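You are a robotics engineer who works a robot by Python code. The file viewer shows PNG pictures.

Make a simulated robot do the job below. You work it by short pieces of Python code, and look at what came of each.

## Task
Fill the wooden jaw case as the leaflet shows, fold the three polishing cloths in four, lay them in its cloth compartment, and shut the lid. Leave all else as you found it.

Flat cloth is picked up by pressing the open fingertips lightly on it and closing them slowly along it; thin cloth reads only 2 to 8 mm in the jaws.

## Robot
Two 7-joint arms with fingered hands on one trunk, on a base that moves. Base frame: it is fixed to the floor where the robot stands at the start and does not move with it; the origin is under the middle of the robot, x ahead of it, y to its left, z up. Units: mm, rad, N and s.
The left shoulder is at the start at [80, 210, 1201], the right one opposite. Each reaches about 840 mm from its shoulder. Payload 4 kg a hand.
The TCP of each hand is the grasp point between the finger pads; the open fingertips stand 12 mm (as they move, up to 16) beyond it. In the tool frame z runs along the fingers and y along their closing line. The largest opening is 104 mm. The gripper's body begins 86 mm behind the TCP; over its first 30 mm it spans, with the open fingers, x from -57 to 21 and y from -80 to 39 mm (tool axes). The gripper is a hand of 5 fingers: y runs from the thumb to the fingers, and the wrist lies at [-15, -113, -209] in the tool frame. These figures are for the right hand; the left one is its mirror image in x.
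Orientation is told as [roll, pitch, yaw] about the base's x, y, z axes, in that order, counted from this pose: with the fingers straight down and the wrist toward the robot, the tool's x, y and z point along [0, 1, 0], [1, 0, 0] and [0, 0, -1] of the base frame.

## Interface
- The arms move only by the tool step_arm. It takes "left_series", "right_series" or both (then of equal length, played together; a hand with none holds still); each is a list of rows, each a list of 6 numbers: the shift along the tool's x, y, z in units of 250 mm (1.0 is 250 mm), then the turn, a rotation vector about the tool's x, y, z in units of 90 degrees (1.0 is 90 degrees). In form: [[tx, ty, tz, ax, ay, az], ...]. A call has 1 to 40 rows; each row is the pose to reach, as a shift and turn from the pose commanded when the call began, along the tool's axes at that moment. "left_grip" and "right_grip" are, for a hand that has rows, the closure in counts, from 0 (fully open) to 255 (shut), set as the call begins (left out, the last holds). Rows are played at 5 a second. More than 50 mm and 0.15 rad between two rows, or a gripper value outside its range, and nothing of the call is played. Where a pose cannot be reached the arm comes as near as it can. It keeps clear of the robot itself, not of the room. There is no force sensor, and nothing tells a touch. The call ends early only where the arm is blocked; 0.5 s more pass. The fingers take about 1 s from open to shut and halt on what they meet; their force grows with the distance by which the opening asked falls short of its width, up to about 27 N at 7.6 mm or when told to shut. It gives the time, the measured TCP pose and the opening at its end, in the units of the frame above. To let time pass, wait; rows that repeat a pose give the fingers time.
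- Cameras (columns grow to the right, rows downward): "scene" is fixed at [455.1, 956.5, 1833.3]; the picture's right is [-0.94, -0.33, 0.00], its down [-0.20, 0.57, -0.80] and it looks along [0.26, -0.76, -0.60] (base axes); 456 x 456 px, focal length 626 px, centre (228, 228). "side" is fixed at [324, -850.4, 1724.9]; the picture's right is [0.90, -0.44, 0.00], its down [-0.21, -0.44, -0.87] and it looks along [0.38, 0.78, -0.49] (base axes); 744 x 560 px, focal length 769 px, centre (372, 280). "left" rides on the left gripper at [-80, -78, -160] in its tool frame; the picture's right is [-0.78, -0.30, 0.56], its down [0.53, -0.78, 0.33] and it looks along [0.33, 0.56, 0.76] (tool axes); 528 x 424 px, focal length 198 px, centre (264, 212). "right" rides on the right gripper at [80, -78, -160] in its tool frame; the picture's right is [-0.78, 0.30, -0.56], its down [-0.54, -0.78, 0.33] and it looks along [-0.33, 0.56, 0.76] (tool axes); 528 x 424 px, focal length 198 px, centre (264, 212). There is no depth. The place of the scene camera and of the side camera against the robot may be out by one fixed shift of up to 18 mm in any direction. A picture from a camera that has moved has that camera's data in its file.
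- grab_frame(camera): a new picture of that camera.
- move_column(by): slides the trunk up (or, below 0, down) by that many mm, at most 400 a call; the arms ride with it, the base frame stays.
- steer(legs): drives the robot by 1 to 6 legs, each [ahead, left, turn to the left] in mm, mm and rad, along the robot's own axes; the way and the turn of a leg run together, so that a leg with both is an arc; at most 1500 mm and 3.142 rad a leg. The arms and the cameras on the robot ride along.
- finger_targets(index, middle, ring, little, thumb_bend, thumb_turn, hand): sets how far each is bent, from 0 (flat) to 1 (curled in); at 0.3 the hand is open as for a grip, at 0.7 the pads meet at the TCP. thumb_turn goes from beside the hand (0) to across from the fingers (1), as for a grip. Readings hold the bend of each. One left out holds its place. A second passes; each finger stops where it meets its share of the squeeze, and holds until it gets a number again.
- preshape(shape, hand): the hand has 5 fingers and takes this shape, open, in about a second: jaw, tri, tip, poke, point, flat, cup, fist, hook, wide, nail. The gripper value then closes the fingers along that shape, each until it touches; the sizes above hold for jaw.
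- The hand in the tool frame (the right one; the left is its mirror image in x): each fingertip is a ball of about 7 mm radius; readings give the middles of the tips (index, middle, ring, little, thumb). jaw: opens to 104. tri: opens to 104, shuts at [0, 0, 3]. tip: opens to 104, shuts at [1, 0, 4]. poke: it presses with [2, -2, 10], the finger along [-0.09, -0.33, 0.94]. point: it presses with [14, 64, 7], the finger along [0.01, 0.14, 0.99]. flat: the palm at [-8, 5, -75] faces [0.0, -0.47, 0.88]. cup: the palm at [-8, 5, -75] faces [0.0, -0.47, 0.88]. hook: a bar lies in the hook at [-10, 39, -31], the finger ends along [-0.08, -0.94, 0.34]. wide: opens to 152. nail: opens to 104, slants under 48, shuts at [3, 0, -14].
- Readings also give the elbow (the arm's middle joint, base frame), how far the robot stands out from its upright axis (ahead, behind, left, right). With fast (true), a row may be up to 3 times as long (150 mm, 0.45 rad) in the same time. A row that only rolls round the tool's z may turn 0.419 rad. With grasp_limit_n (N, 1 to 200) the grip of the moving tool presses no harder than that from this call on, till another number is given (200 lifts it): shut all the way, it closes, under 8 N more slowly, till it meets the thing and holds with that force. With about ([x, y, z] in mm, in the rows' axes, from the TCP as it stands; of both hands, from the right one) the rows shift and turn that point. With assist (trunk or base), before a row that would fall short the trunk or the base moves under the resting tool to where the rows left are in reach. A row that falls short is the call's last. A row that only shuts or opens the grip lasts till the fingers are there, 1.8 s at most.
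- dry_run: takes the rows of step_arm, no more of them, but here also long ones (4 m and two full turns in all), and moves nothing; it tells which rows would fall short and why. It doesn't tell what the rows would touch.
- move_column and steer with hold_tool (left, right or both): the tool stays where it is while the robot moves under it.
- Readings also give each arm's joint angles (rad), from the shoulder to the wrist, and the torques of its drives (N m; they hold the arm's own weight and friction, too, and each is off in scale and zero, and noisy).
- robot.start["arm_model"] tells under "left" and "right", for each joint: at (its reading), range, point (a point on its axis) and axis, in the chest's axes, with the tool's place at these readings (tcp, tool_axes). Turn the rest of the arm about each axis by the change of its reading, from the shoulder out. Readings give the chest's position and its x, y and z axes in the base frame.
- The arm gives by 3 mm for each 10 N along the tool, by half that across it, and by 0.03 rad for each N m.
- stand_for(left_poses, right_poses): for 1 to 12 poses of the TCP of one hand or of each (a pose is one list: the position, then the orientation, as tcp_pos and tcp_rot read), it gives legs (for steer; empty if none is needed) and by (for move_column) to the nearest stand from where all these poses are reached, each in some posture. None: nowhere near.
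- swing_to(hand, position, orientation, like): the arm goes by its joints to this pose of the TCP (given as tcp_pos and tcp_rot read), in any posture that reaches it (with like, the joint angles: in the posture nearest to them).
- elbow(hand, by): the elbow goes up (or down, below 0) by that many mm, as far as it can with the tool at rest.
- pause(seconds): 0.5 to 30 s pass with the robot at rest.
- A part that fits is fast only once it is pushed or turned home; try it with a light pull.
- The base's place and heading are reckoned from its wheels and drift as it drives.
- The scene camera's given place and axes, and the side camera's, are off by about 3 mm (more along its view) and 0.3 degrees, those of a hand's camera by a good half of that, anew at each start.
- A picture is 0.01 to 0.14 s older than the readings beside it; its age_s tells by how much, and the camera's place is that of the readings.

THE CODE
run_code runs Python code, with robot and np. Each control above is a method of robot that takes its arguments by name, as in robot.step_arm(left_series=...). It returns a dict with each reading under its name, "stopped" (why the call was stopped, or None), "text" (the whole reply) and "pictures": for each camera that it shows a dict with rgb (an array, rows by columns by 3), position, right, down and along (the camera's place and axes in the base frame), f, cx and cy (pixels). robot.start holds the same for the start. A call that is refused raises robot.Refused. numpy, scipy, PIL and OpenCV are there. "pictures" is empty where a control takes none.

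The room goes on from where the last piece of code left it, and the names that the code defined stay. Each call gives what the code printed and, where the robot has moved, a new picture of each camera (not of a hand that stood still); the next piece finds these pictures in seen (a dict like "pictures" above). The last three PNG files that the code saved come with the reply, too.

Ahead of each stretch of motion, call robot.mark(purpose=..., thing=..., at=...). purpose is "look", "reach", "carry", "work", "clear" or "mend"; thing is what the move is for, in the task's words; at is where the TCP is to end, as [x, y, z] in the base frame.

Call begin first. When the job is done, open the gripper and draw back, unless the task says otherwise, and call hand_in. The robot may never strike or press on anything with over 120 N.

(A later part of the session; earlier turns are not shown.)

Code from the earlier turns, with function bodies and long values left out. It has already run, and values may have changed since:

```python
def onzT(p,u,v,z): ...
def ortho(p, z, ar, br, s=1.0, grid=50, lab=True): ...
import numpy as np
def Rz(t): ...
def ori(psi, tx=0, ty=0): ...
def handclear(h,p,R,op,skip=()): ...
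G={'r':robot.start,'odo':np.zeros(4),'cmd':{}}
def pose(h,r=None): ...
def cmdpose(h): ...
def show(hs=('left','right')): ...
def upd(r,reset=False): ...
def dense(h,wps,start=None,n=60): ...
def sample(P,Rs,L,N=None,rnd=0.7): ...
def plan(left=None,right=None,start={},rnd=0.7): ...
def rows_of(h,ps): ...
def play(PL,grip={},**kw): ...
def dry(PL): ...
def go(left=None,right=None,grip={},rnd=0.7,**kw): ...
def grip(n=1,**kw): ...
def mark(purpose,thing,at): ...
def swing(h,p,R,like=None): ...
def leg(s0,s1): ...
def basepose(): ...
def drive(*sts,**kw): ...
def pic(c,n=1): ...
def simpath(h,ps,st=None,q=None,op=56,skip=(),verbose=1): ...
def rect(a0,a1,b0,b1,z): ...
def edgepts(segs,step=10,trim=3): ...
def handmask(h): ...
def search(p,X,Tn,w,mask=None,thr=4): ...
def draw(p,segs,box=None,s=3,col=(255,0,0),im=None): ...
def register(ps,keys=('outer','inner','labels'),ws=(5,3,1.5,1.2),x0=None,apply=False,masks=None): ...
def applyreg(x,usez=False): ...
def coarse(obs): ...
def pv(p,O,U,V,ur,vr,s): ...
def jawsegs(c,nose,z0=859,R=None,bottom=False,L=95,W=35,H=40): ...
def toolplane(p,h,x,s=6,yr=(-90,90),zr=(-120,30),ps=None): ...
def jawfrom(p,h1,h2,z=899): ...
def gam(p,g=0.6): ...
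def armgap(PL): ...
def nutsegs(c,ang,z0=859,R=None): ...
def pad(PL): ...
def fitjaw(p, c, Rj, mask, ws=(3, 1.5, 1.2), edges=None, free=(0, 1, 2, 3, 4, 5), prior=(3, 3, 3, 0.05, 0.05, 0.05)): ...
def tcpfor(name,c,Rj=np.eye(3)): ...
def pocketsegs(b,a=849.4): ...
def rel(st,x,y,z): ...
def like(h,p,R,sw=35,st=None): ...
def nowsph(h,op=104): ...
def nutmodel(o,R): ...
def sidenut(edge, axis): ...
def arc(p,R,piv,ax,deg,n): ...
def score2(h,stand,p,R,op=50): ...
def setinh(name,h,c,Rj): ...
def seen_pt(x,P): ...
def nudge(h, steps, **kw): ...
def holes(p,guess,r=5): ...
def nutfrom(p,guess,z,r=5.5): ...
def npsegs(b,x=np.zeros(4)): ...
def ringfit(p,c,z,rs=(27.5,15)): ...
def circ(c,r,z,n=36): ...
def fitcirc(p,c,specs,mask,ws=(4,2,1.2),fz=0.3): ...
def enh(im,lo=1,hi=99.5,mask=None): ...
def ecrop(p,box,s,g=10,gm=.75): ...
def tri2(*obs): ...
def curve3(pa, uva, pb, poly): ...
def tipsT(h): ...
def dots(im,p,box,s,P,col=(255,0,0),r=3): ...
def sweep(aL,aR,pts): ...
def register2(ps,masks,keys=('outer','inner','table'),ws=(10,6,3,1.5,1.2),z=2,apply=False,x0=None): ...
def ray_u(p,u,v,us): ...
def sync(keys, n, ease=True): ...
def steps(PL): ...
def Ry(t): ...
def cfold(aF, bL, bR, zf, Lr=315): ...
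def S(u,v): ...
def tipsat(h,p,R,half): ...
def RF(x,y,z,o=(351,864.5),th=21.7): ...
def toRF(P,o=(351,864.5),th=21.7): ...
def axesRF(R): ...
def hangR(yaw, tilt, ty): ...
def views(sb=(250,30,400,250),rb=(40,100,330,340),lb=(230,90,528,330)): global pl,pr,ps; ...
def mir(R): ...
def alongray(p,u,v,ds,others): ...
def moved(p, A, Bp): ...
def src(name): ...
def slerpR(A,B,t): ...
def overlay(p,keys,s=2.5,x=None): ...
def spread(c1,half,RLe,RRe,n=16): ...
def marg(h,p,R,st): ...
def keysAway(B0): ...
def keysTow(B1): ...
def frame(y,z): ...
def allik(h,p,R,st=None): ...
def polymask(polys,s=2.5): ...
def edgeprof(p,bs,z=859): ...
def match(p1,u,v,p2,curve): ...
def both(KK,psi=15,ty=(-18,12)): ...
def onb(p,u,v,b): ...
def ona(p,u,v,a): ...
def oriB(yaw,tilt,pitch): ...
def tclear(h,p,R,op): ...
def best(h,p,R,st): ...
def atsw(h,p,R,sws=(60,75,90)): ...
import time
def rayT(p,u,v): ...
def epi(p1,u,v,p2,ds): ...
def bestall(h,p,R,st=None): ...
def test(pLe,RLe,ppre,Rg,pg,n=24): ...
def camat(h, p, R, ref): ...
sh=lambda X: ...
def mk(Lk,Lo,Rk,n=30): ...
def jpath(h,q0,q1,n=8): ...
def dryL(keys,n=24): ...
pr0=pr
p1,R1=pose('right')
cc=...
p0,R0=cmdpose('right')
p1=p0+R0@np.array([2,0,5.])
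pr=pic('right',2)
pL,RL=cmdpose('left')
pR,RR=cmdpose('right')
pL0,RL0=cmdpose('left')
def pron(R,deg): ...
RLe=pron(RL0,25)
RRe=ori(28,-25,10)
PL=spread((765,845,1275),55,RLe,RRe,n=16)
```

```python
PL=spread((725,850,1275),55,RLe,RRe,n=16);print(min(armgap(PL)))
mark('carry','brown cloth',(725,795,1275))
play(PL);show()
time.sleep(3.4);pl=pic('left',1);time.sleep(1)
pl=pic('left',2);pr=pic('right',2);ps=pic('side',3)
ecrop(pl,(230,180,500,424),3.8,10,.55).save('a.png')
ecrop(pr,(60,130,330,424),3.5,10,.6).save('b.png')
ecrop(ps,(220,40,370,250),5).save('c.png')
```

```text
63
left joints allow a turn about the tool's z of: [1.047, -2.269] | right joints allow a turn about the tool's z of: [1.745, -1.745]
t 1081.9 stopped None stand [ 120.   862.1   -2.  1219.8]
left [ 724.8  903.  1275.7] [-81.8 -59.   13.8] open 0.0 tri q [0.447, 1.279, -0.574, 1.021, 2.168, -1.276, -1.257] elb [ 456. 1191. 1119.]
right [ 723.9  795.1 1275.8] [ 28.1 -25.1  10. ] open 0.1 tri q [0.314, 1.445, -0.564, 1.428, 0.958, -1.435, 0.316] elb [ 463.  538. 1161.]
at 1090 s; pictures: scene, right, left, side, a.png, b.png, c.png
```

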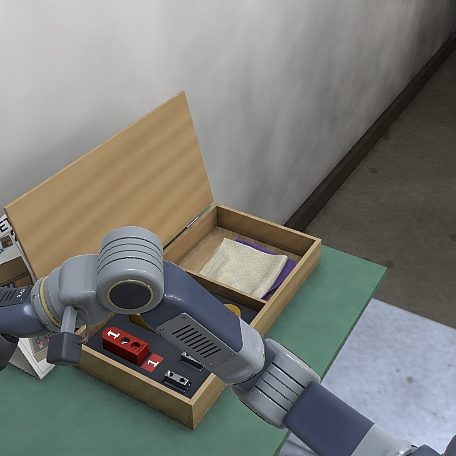

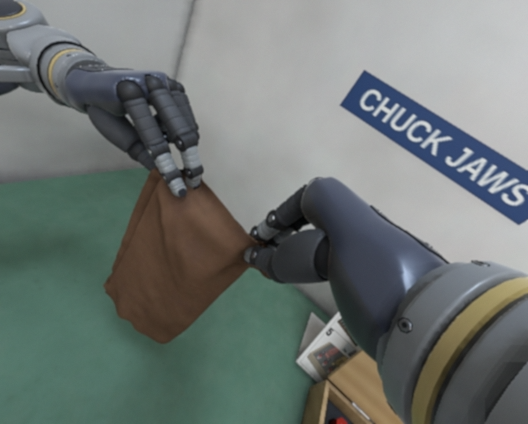

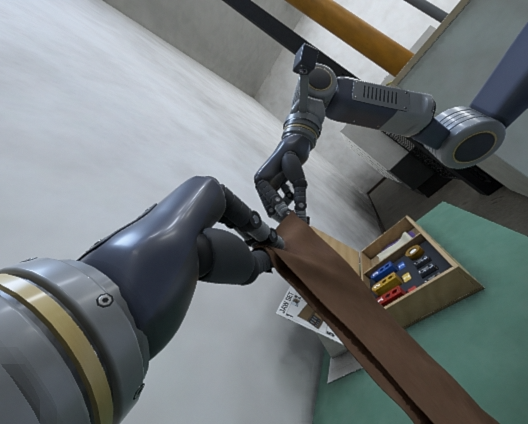

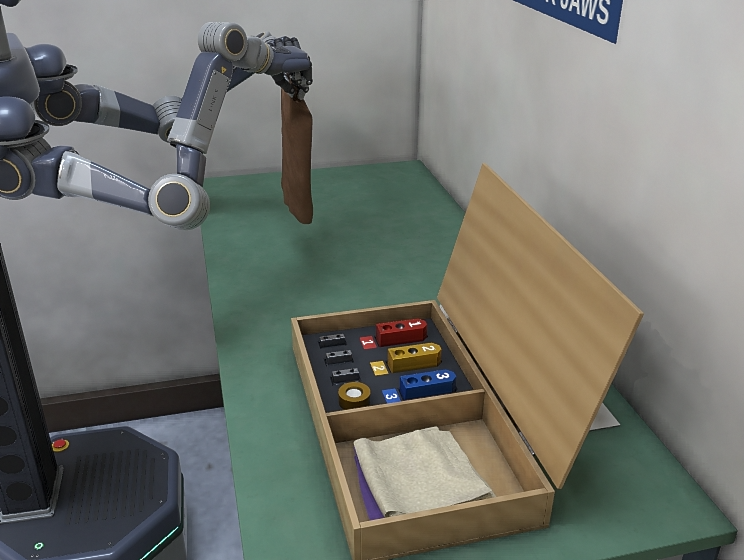

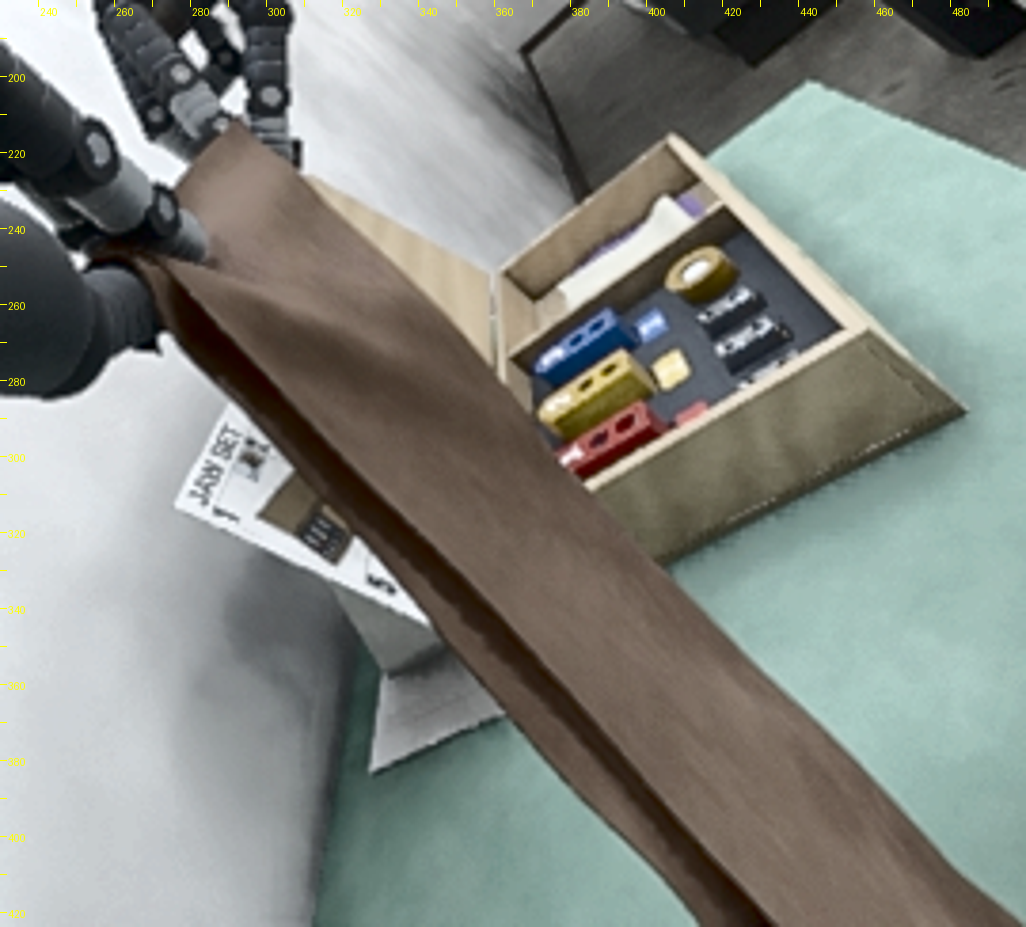

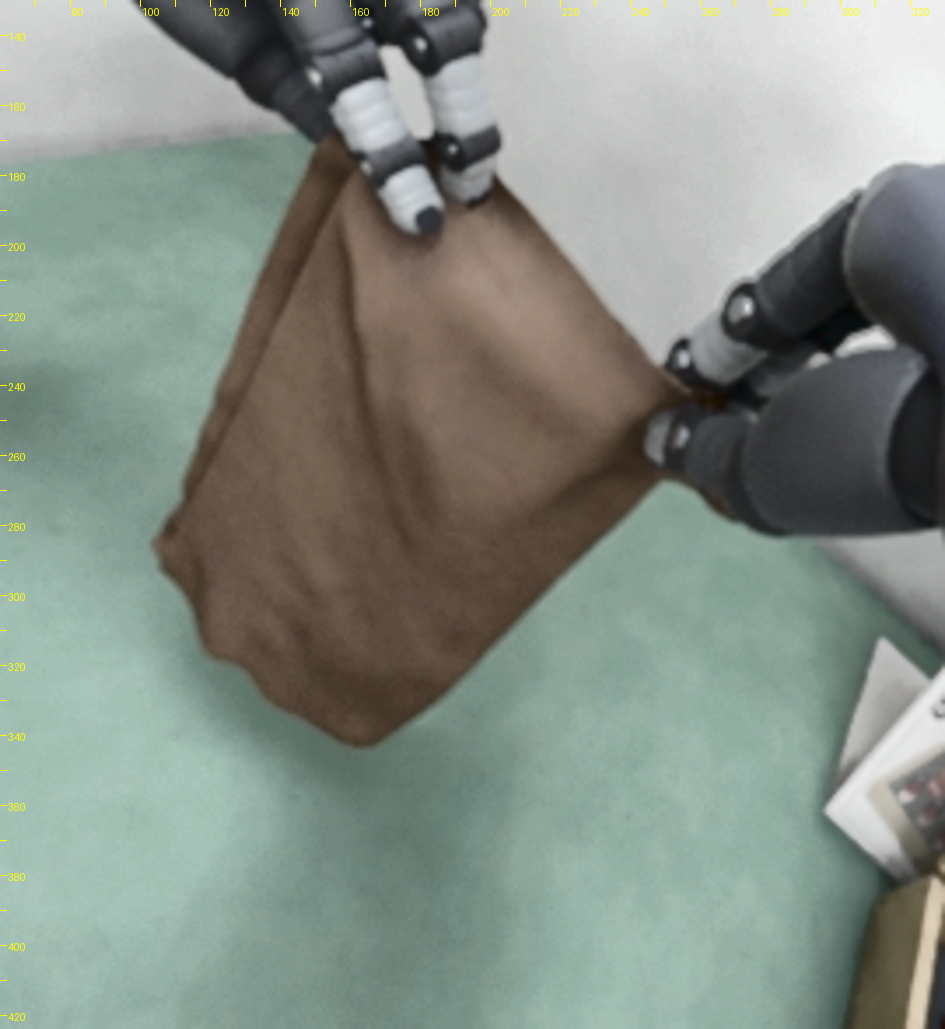

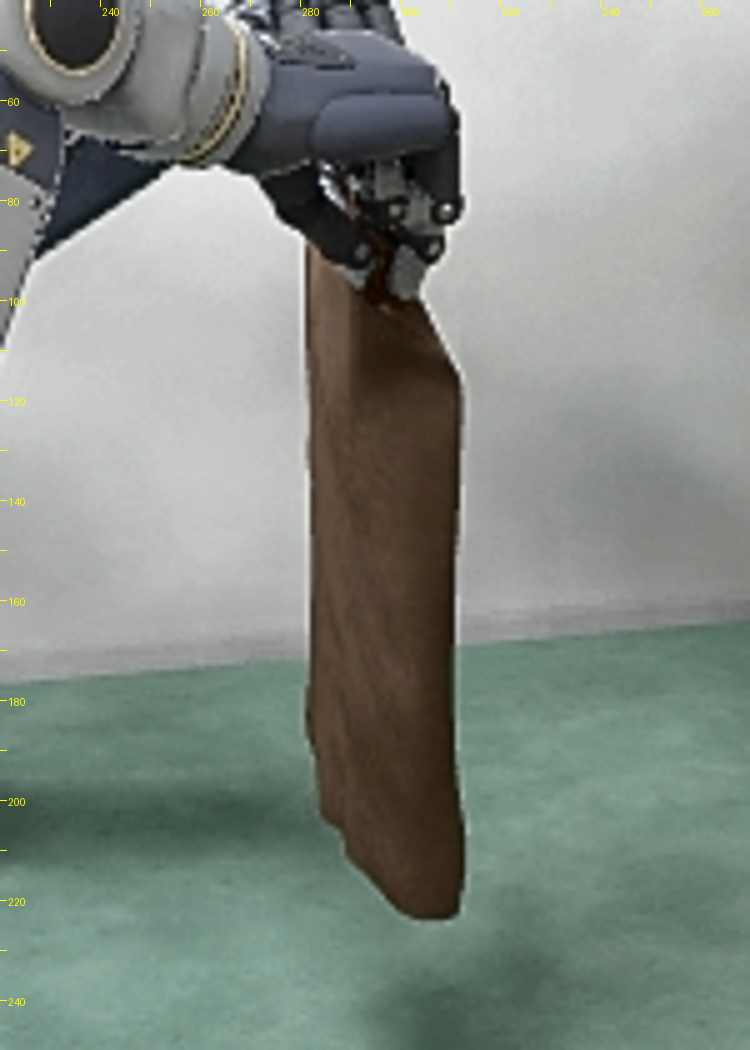

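```python
pr=pic('right',5);ecrop(pr,(85,230,205,355),8,5,.5).save('b.png')
tri2((pr,163,343),(ps,303,223.5));tri2((pr,119,316),(ps,284.5,203));tri2((pr,104,286),(ps,290,190))
print('left edge',[match(pr,*uv,pl,[(271,265),(300,296),(340,342),(380,388),(413,424)]) for uv in[(130,218),(120,245),(112,272)]])
for z in(940,955,970):print(z,onzT(pr,104,286,z),onzT(pr,163,343,z),onzT(pr,119,316,z))
print(tipsT('left').round(),tipsT('right').round())
```

```text
[726.  829.2 967.1] miss [1.5, 1.5]
[697.7 912.3 986.2] miss [0.3, 0.3]
[714.8 974.3 990.1] miss [6.5, 6.5]
left edge [[array([ 708.,  946., 1190.])], ('min', np.float64(6.0), array([ 706.,  949., 1138.])), ('min', np.float64(36.8), array([ 702.,  934., 1118.]))]
940 [724.2 996.6 940. ] [733.8 832.  940. ] [711.1 926.8 940. ]
955 [719.4 989.6 955. ] [728.6 830.4 955. ] [706.7 922.1 955. ]
970 [714.6 982.6 970. ] [723.4 828.8 970. ] [702.2 917.4 970. ]
[[ 716.  897. 1273.]
 [ 734.  899. 1278.]
 [ 734.  964. 1311.]
 [ 744.  970. 1316.]
 [ 728.  904. 1268.]] [[ 725.  808. 1275.]
 [ 729.  788. 1270.]
 [ 712.  751. 1329.]
 [ 715.  738. 1330.]
 [ 719.  797. 1271.]]
at 1096 s; pictures: b.png
```

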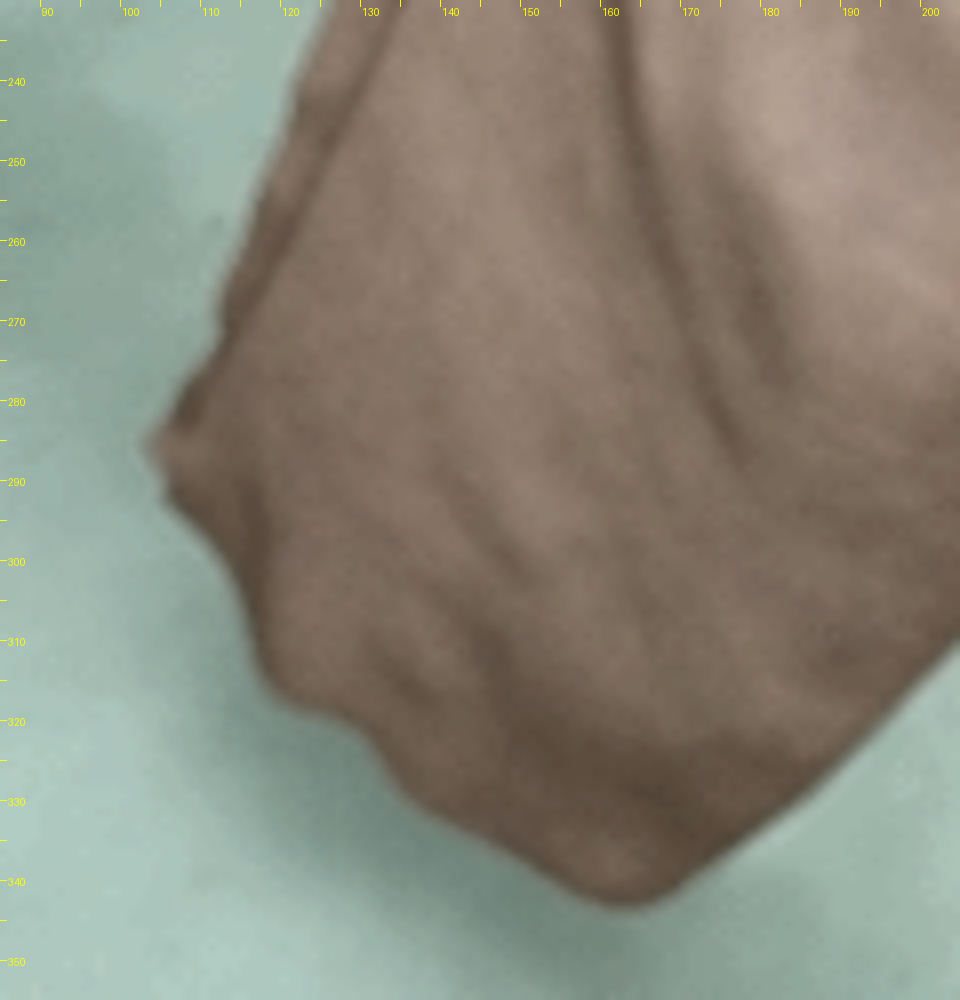

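```python
LK=[(872,141,1252,(-82,-59,14)),(897,141,1203,(-82,-59,14)),(862,141,1175,(-82,-59,14)),(790,141,1138,(-82,-59,14)),(728,141,1095,(-82,-57,14)),(688,141,1042,(-82,-54,15))]
RK=[(860,31,1266,(28,-25,10)),(880,31,1214,(30,-25,8)),(845,31,1185,(32,-22,6)),(774,31,1146,(35,-18,4)),(714,31,1100,(38,-13,2)),(678,31,1046,(40,-10,0))]
LF=[(712,141,1024,(-82,-47,17)),(762,141,994,(-80,-34,20)),(806,141,954,(-78,-22,22)),(828,141,917,(-76,-14,22))]
RF_=[(712,31,1024,(39,-9,0)),(768,31,992,(36,-8,0)),(815,31,950,(33,-6,0)),(836,31,914,(30,-5,0))]
kk=lambda K:[(np.array(k[:3],float),ori(*k[3])) for k in K]
for sa in(200,230,260):
    st=(sa,75,0,1220)
    print(sa,'L',[bestall('left',p,R,st)[:2] for p,R in kk(LK+LF)]);print(sa,'R',[bestall('right',p,R,st)[:2] for p,R in kk(RK+RF_)])
print([handclear('left',p,R,25) for p,R in kk(LK+LF)]);print([handclear('right',p,R,25) for p,R in kk(RK+RF_)])
print(src('leg'),src('register2'),src('applyreg'),src('polymask'),src('overlay'))
```

```text
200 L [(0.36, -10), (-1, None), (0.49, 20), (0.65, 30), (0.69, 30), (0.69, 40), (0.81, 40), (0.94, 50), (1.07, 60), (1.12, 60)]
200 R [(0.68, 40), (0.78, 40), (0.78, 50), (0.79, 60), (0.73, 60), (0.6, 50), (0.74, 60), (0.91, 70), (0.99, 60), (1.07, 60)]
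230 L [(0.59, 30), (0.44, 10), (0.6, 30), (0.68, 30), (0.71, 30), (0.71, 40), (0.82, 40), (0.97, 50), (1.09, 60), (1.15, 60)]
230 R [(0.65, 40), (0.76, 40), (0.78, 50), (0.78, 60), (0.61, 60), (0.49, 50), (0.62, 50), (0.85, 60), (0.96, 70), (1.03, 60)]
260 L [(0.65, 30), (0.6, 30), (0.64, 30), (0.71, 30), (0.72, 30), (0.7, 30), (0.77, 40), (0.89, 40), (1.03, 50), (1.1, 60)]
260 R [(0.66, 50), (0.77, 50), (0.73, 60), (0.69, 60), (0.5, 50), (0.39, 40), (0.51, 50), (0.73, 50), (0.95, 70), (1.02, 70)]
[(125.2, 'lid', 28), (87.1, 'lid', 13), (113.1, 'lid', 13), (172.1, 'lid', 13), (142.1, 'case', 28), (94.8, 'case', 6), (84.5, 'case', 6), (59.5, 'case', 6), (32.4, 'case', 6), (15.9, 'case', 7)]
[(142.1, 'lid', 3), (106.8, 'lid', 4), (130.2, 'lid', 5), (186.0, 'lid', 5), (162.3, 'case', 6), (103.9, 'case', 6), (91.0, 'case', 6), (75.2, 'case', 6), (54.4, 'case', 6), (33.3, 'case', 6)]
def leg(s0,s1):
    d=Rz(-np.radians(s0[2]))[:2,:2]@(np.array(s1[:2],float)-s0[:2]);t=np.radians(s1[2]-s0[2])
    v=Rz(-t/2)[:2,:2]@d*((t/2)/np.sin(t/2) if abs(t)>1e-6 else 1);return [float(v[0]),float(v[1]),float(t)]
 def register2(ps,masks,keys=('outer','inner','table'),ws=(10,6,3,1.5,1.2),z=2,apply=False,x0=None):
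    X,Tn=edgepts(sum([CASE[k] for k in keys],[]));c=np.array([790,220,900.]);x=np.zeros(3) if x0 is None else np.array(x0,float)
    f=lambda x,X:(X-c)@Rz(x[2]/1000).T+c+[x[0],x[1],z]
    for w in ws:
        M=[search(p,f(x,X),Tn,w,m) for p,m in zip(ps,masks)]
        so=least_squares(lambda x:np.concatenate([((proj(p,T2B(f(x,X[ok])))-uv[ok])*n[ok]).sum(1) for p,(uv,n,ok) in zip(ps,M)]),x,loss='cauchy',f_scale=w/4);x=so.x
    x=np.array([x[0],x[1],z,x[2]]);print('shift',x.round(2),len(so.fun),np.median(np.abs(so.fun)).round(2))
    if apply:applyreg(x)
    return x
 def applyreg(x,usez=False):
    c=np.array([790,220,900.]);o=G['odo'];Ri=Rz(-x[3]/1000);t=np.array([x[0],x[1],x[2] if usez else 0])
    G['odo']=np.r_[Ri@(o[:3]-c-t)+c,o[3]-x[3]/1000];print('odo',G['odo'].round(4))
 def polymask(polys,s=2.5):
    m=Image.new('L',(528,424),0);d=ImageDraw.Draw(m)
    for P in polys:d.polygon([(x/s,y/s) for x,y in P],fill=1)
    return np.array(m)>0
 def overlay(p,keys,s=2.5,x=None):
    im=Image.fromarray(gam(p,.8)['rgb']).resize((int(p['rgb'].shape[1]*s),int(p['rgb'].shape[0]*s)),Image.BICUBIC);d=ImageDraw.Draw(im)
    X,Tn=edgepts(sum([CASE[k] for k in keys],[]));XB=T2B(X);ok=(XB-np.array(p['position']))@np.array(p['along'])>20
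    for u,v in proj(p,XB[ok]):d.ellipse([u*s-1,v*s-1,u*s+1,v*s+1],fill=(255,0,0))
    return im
at 1096 s; pictures: none, as the robot has not moved
```

```python
mark('carry','brown cloth',(838,30,1276))
drive((235,78,0))
time.sleep(2)
pl=pic('left',2);pr=pic('right',2);ps=pic('side',2);pc=pic('scene',2)
overlay(pl,('outer','inner','table')).save('a.png');overlay(pr,('outer','inner','table')).save('b.png')
```

```text
[[ 129.52 -783.18    0.03]]
base [235.8  56.9   0.7]
t 1100.6 stopped None stand [ 238.3   52.4    0.6 1220.5]
left [ 839.6  120.3 1277.1] [-79.3 -59.   13.8] open 0.0 tri q [0.447, 1.279, -0.574, 1.021, 2.168, -1.274, -1.257] elb [ 561.  401. 1119.]
right [ 843.6   12.  1277. ] [ 30.9 -25.1  10.1] open 0.1 tri q [0.316, 1.447, -0.564, 1.428, 0.96, -1.436, 0.314] elb [ 593. -251. 1168.]
at 1106 s; pictures: scene, right, left, side, a.png, b.png
```

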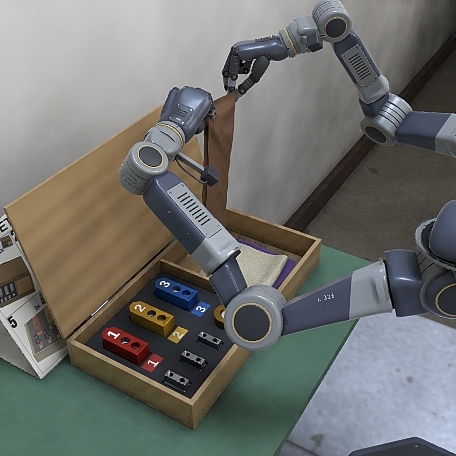

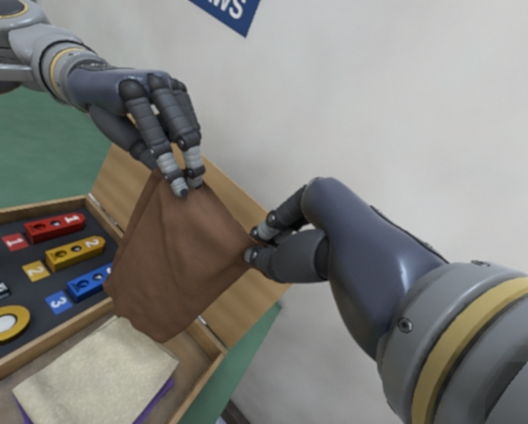

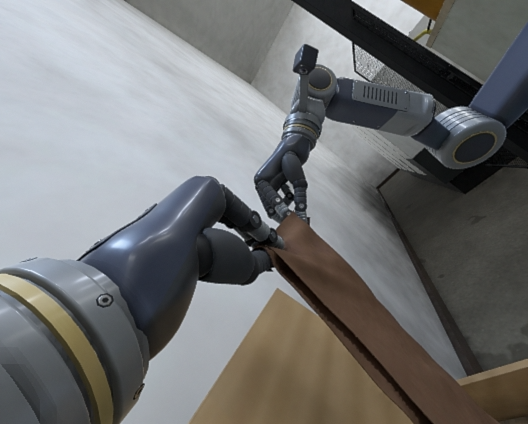

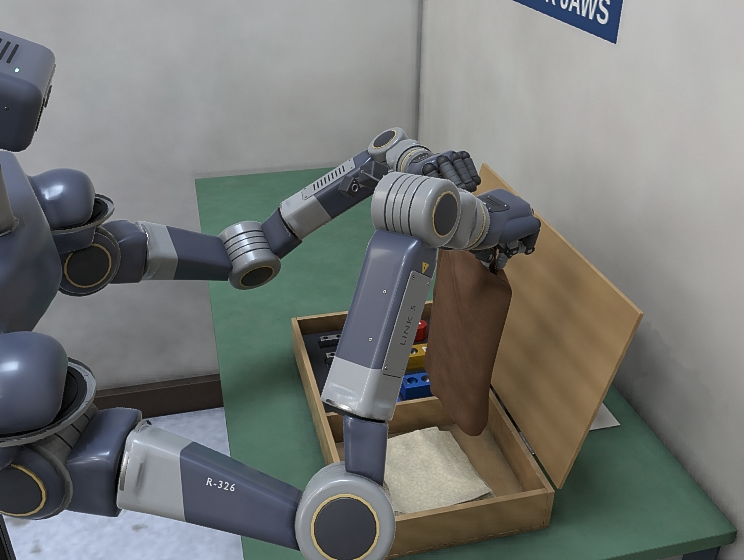

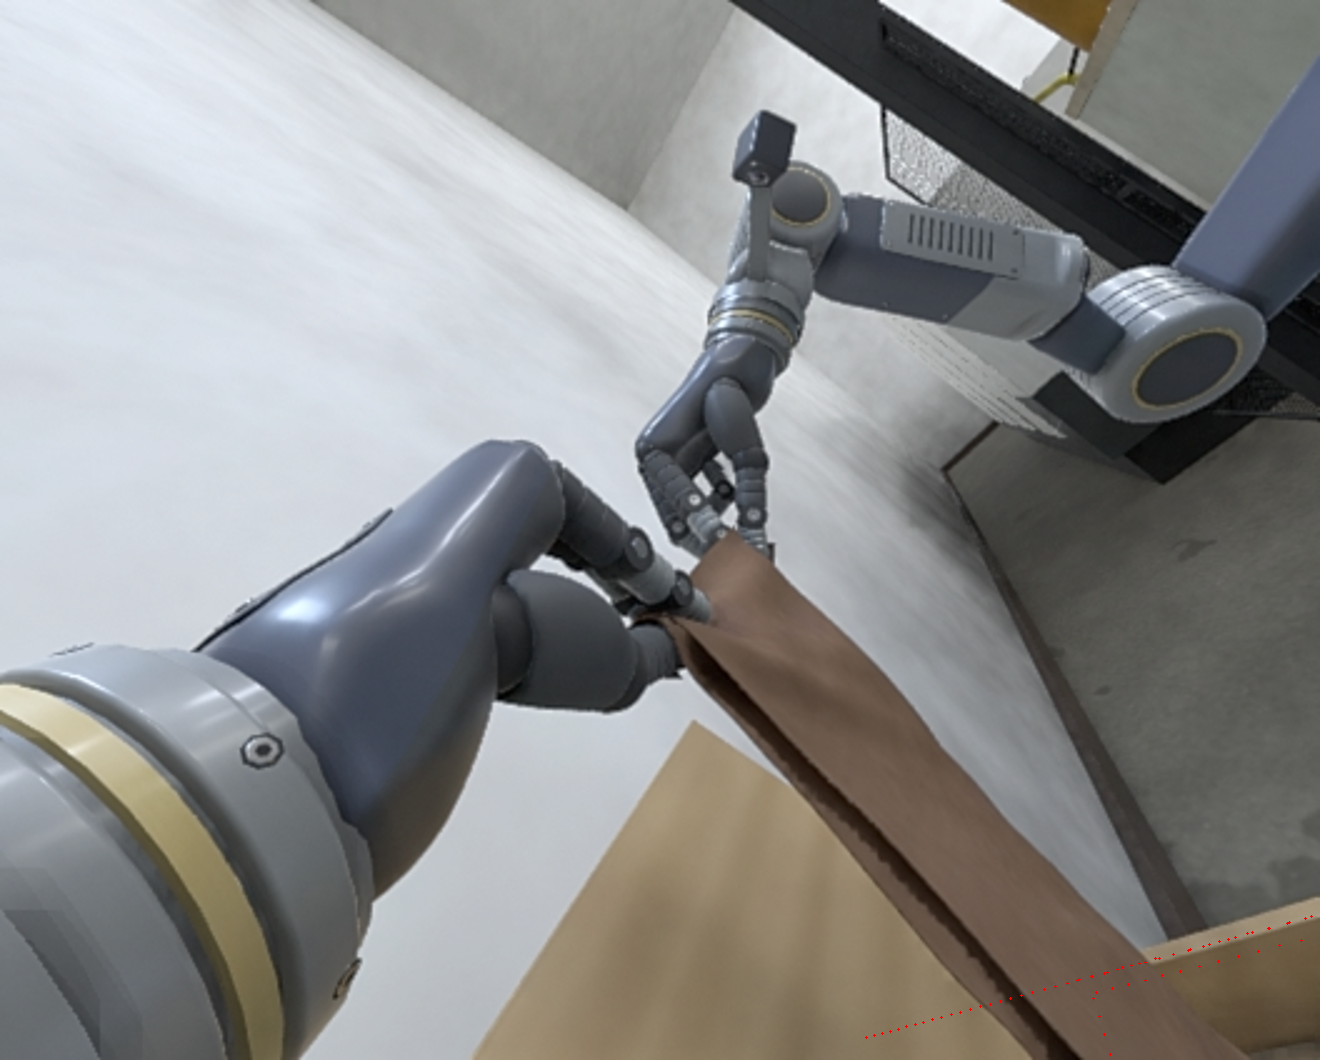

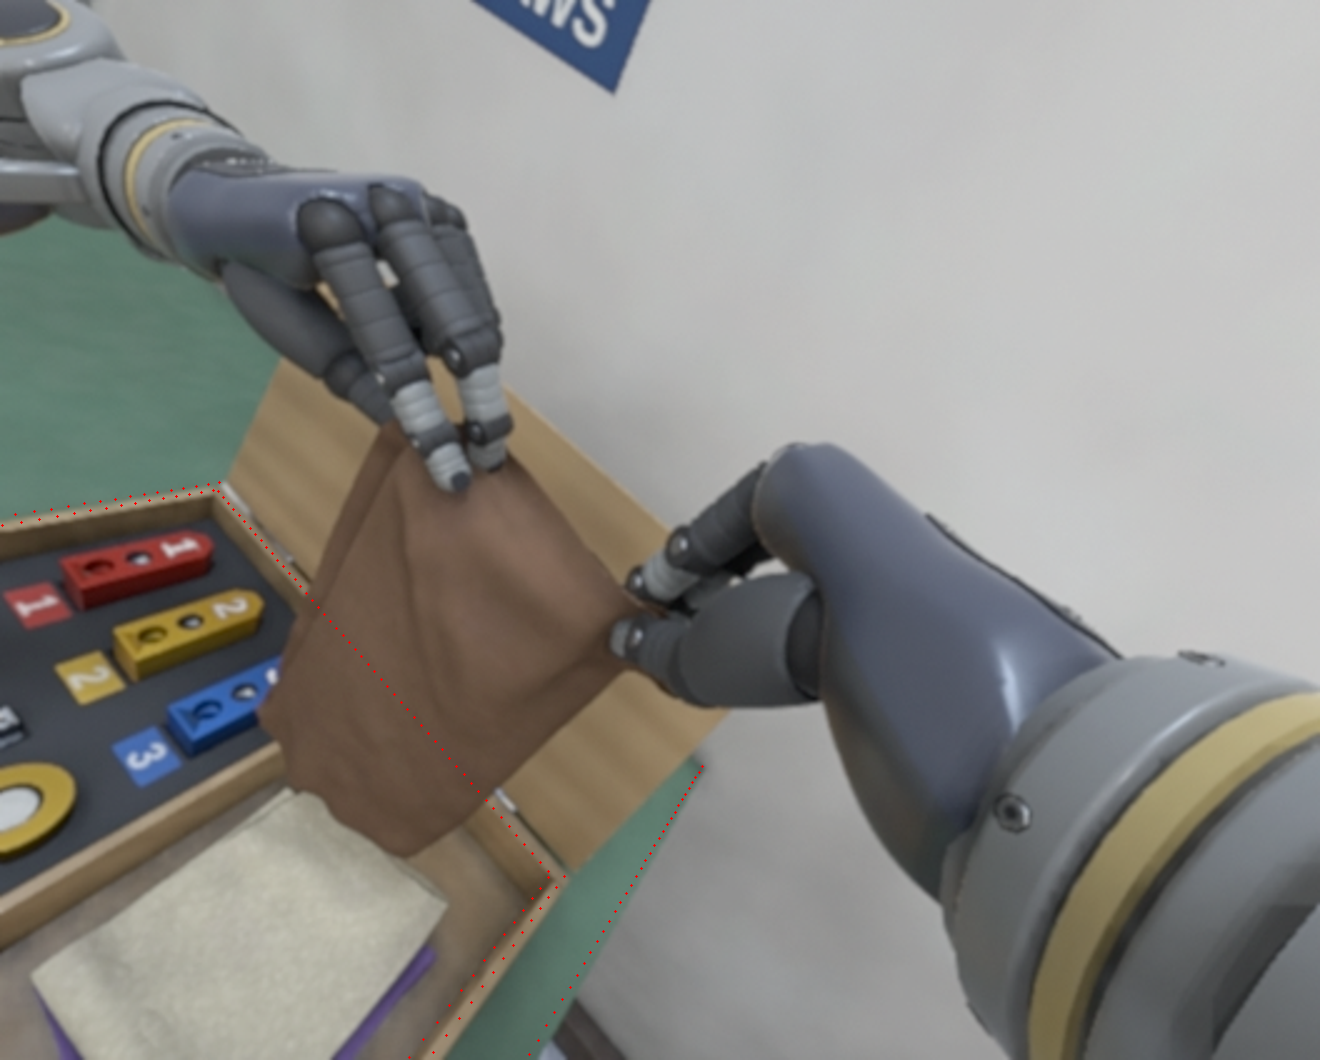

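```python
mr=polymask([[(0,0),(450,150),(530,400),(660,570),(760,430),(1320,600),(1320,1060),(920,1060),(810,720),(660,720),(630,690),(410,870),(280,800),(245,710),(300,590),(370,430),(200,290),(0,260)]])
ml=polymask([[(0,0),(1320,0),(1320,400),(850,400),(800,560),(1160,960),(1260,1060),(0,1060)]])
x=register2([pl,pr],[ml,mr],ws=(6,3,1.5,1.2))
x2=register2([pr],[mr],ws=(6,3,1.5,1.2))
x3=register2([pl,pr],[ml,mr],ws=(3,1.5,1.2),x0=(0,-6,0))
```

```text
shift [-3.89 -6.81  2.    6.33] 138 0.19
shift [-3.91 -7.54  2.    7.6 ] 112 0.14
shift [-3.89 -6.78  2.    6.29] 138 0.2
at 1106 s; pictures: none, as the robot has not moved
```

```python
applyreg(x);show()
pr=pic('right',3);ps=pic('side',3);pc=pic('scene',3)
overlay(pr,('outer','inner','table')).save('b.png')
tri2((pr,163,343),(ps,472,436))
ortho(gam(pr,.8),885,(640,940),(-60,220),3,25).save('a.png')
K={'left':[cmdpose('left')]+kk(LK)[1:],'right':[cmdpose('right')]+kk(RK)[1:]}
print(K['left'][0][0],K['right'][0][0])
```

```text
odo [ 7.331 43.726  0.    -0.076]
t 1100.6 stopped None stand [ 241.1   62.7    0.2 1220.5]
left [ 842.9  126.8 1277.1] [-79.6 -59.   13.8] open 0.0 tri q [0.447, 1.279, -0.574, 1.021, 2.168, -1.274, -1.257] elb [ 566.  409. 1119.]
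right [ 846.2   18.5 1277. ] [ 30.5 -25.1  10.1] open 0.1 tri q [0.316, 1.447, -0.564, 1.428, 0.96, -1.436, 0.314] elb [ 594. -243. 1168.]
[849.   56.9 958.5] miss [1.2, 1.2]
[ 842.919  126.783 1277.1  ] [ 846.202   18.493 1277.   ]
at 1114 s; pictures: b.png, a.png
```

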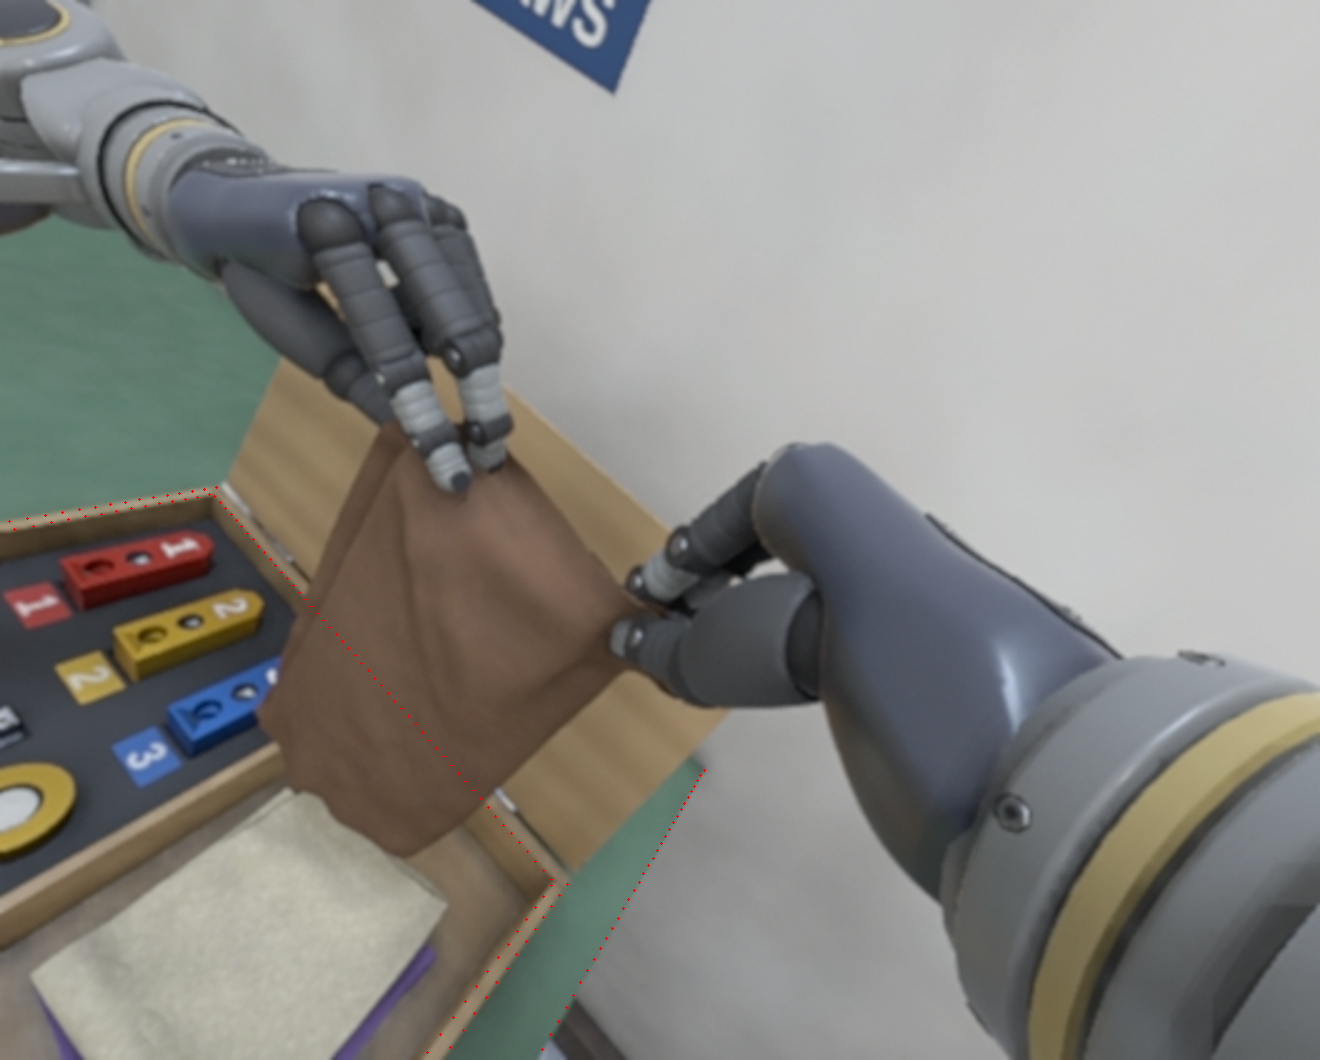

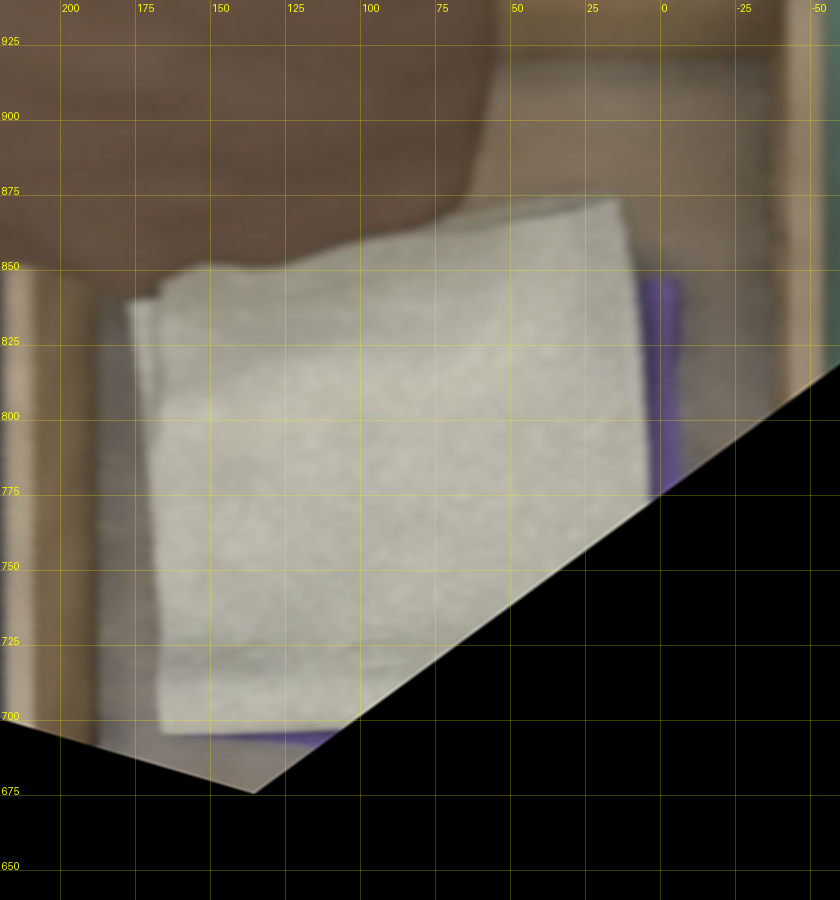

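```python
PL=sync({'left':[cmdpose('left'),(np.array([893,134,1237.]),ori(-82,-59,14))],'right':[cmdpose('right'),(np.array([880,26,1252.]),ori(30,-25,9))]},7);steps(PL);dry(PL)
mark('carry','brown cloth',(880,26,1252))
play(PL);show()
time.sleep(2.5)
pr=pic('right',3);ps=pic('side',3);pc=pic('scene',3)
ecrop(pr,(60,180,260,400),4.5,10,.6).save('b.png');ecrop(ps,(400,240,560,500),3.8,10,.6).save('c.png');ecrop(pc,(150,80,330,300),4.5,10,.6).save('a.png')
```

```text
left max mm 11.5 max rad 0.007
right max mm 7.6 max rad 0.004
['every row is in reach']
left joints allow a turn about the tool's z of: [0.349, -3.665] | right joints allow a turn about the tool's z of: [2.094, -1.396]
t 1119.7 stopped None stand [ 242.4   67.3    0.2 1219.7]
left [ 890.4  133.6 1237.1] [-82.2 -59.3  14.3] open 0.0 tri q [0.321, 1.36, -0.531, 0.623, 2.189, -1.442, -1.508] elb [ 589.  378. 1139.]
right [ 880.8   31.6 1250.8] [ 29.8 -24.7   8.9] open 0.1 tri q [0.274, 1.417, -0.599, 1.332, 0.908, -1.347, 0.255] elb [ 597. -232. 1158.]
at 1123 s; pictures: scene, right, left, side, b.png, c.png, a.png
```

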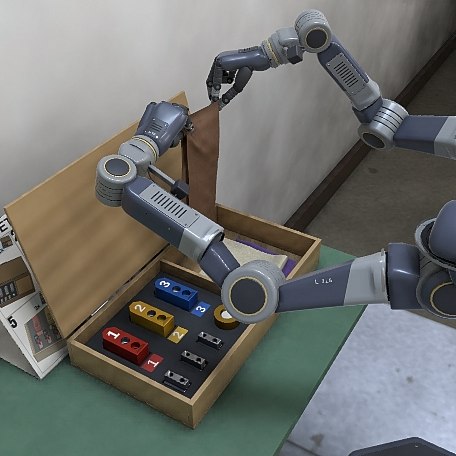

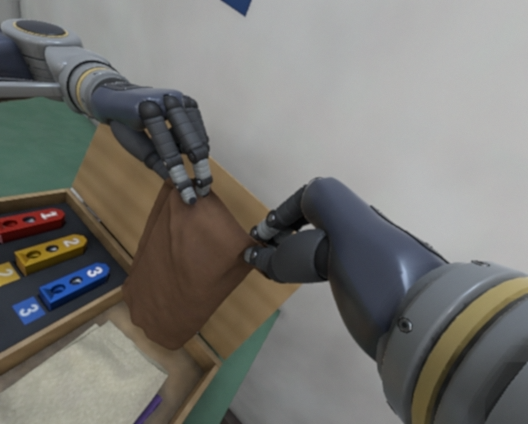

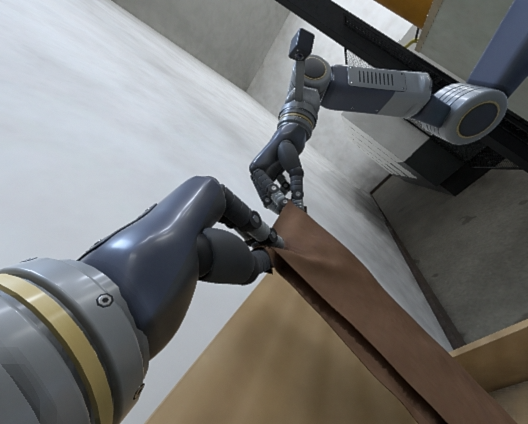

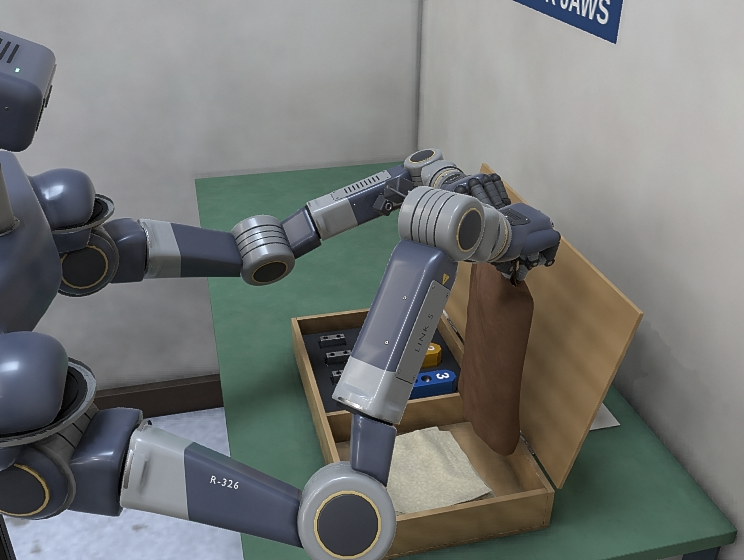

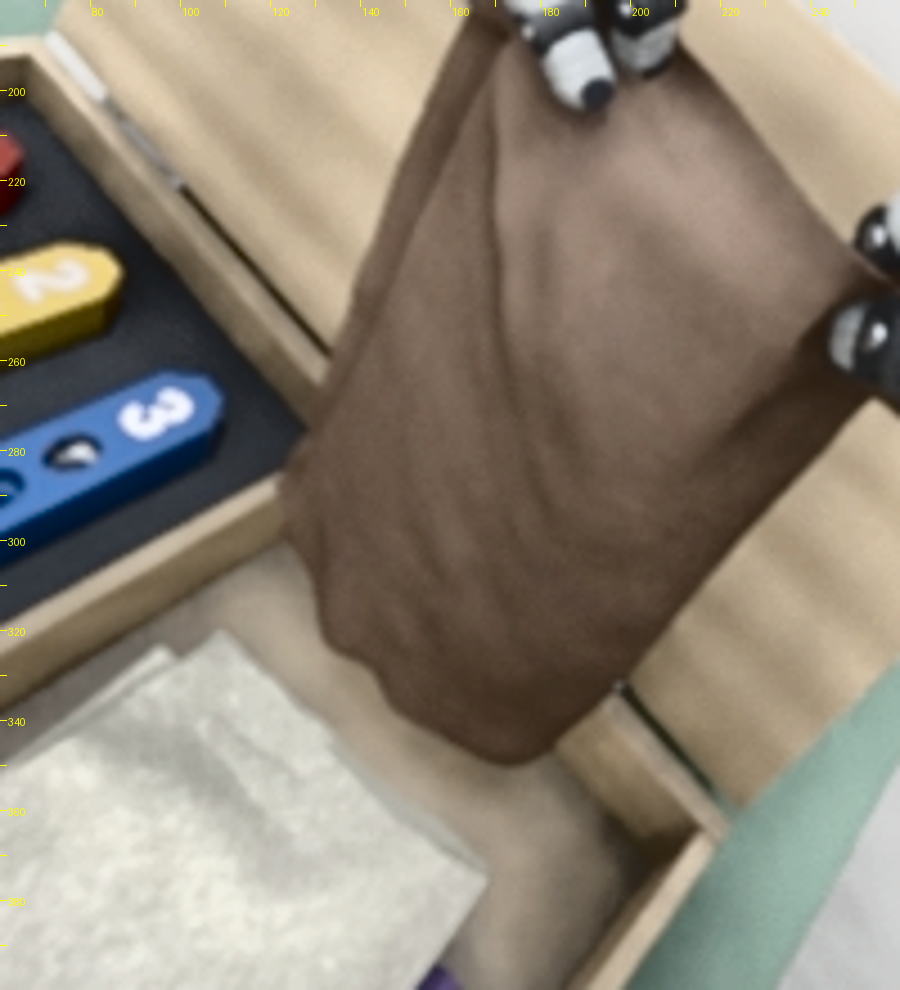

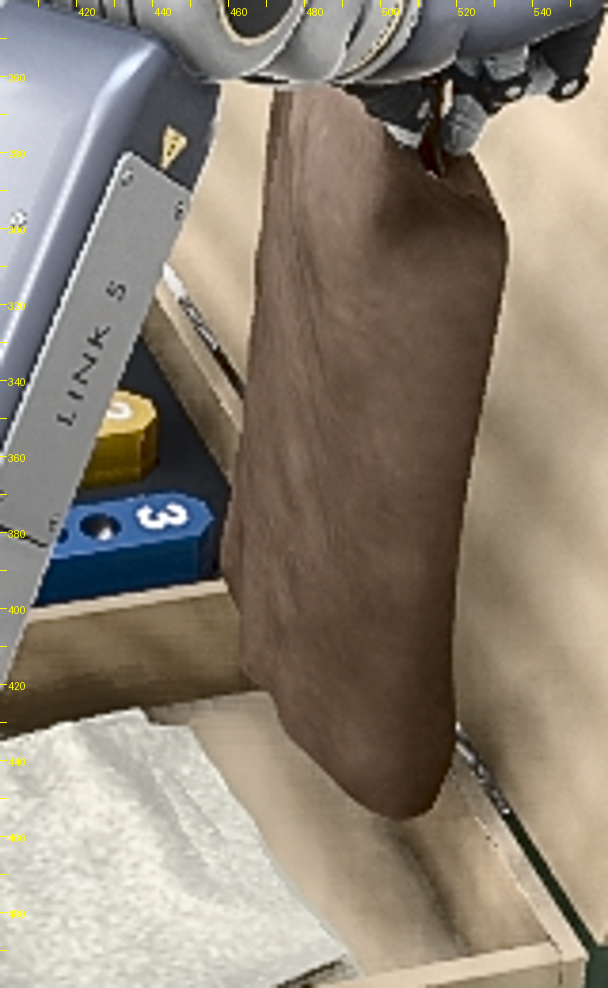

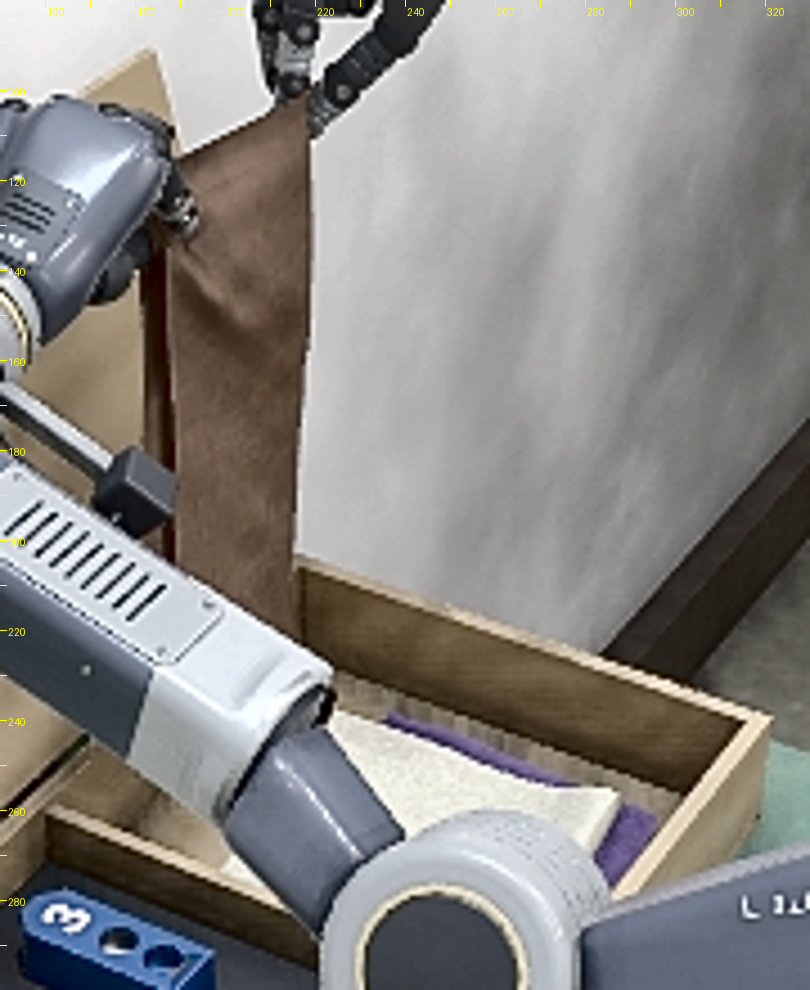

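```python
mr=polymask([[(0,0),(480,200),(560,450),(660,570),(760,430),(1320,600),(1320,1060),(920,1060),(810,720),(660,720),(630,690),(440,890),(310,820),(290,710),(400,440),(200,320),(0,260)]])
x=register2([pr],[mr],ws=(4,3,1.5,1.2))
tri2((pr,173,350),(ps,503,455));tri2((pr,132,322),(ps,463,415))
for z in(930,940,950):print(z,onzT(pr,122,289,z),onzT(pr,173,350,z))
print(cmdpose('left')[0],cmdpose('right')[0],pose('left')[0],pose('right')[0])
```

```text
shift [ 1.6  -2.26  2.    0.27] 100 0.17
[892.2  36.7 929.8] miss [1.5, 1.5]
[862.8 121.9 944.9] miss [2.2, 2.2]
930 [889.9 191.4 930. ] [890.6  36.9 930. ]
940 [886.3 187.5 940. ] [887.   36.5 940. ]
950 [882.7 183.5 950. ] [883.4  35.9 950. ]
[ 893.  134. 1237.] [ 880.   26. 1252.] [ 890.435  133.608 1237.1  ] [ 880.795   31.594 1250.8  ]
at 1123 s; pictures: none, as the robot has not moved
```

```python
applyreg(x);G['cmd'].clear()
RK=[(884,24,1210,(30,-25,8)),(852,24,1180,(32,-22,6)),(782,25,1143,(35,-18,4)),(720,26,1099,(38,-13,2)),(684,27,1050,(40,-10,0))]
LK=[(895,131,1189,(-82,-59,14)),(866,131,1160,(-82,-59,14)),(799,132,1125,(-82,-59,14)),(737,133,1082,(-82,-57,14)),(699,134,1032,(-82,-54,15))]
K={'left':[cmdpose('left')]+kk(LK),'right':[cmdpose('right')]+kk(RK)}
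PL=sync(K,24,ease=False);steps(PL);simpath('left',PL['left'],op=10);simpath('right',PL['right'],op=10);print(armgap(PL));dry(PL)
print([int(np.linalg.norm(a[0]-b[0])) for a,b in zip(PL['left'],PL['right'])])
```

```text
odo [ 5.686 46.196  0.    -0.076]
left max mm 17.1 max rad 0.011
right max mm 17.7 max rad 0.023
left rows 24 clear (74.8, 'case', 31, 23) margin (0.56, 4, 2) end sw 30 [ 0.96  0.57 -1.01  1.58  2.01 -1.31 -1.53]
right rows 24 clear (103.7, 'lid', 5, 4) margin (0.4, 6, 22) end sw 36 [ 0.53  0.84 -0.91  2.09  0.76 -1.6   0.25]
[53, 54, 55, 56, 57, 57, 57, 56, 55, 55, 54, 54, 53, 53, 52, 52, 51, 51, 50, 50, 49, 49, 49, 48]
['every row is in reach']
[104, 106, 107, 108, 109, 110, 110, 110, 109, 109, 109, 109, 109, 109, 109, 109, 109, 109, 109, 109, 109, 109, 109, 109]
at 1123 s; pictures: scene, side
```

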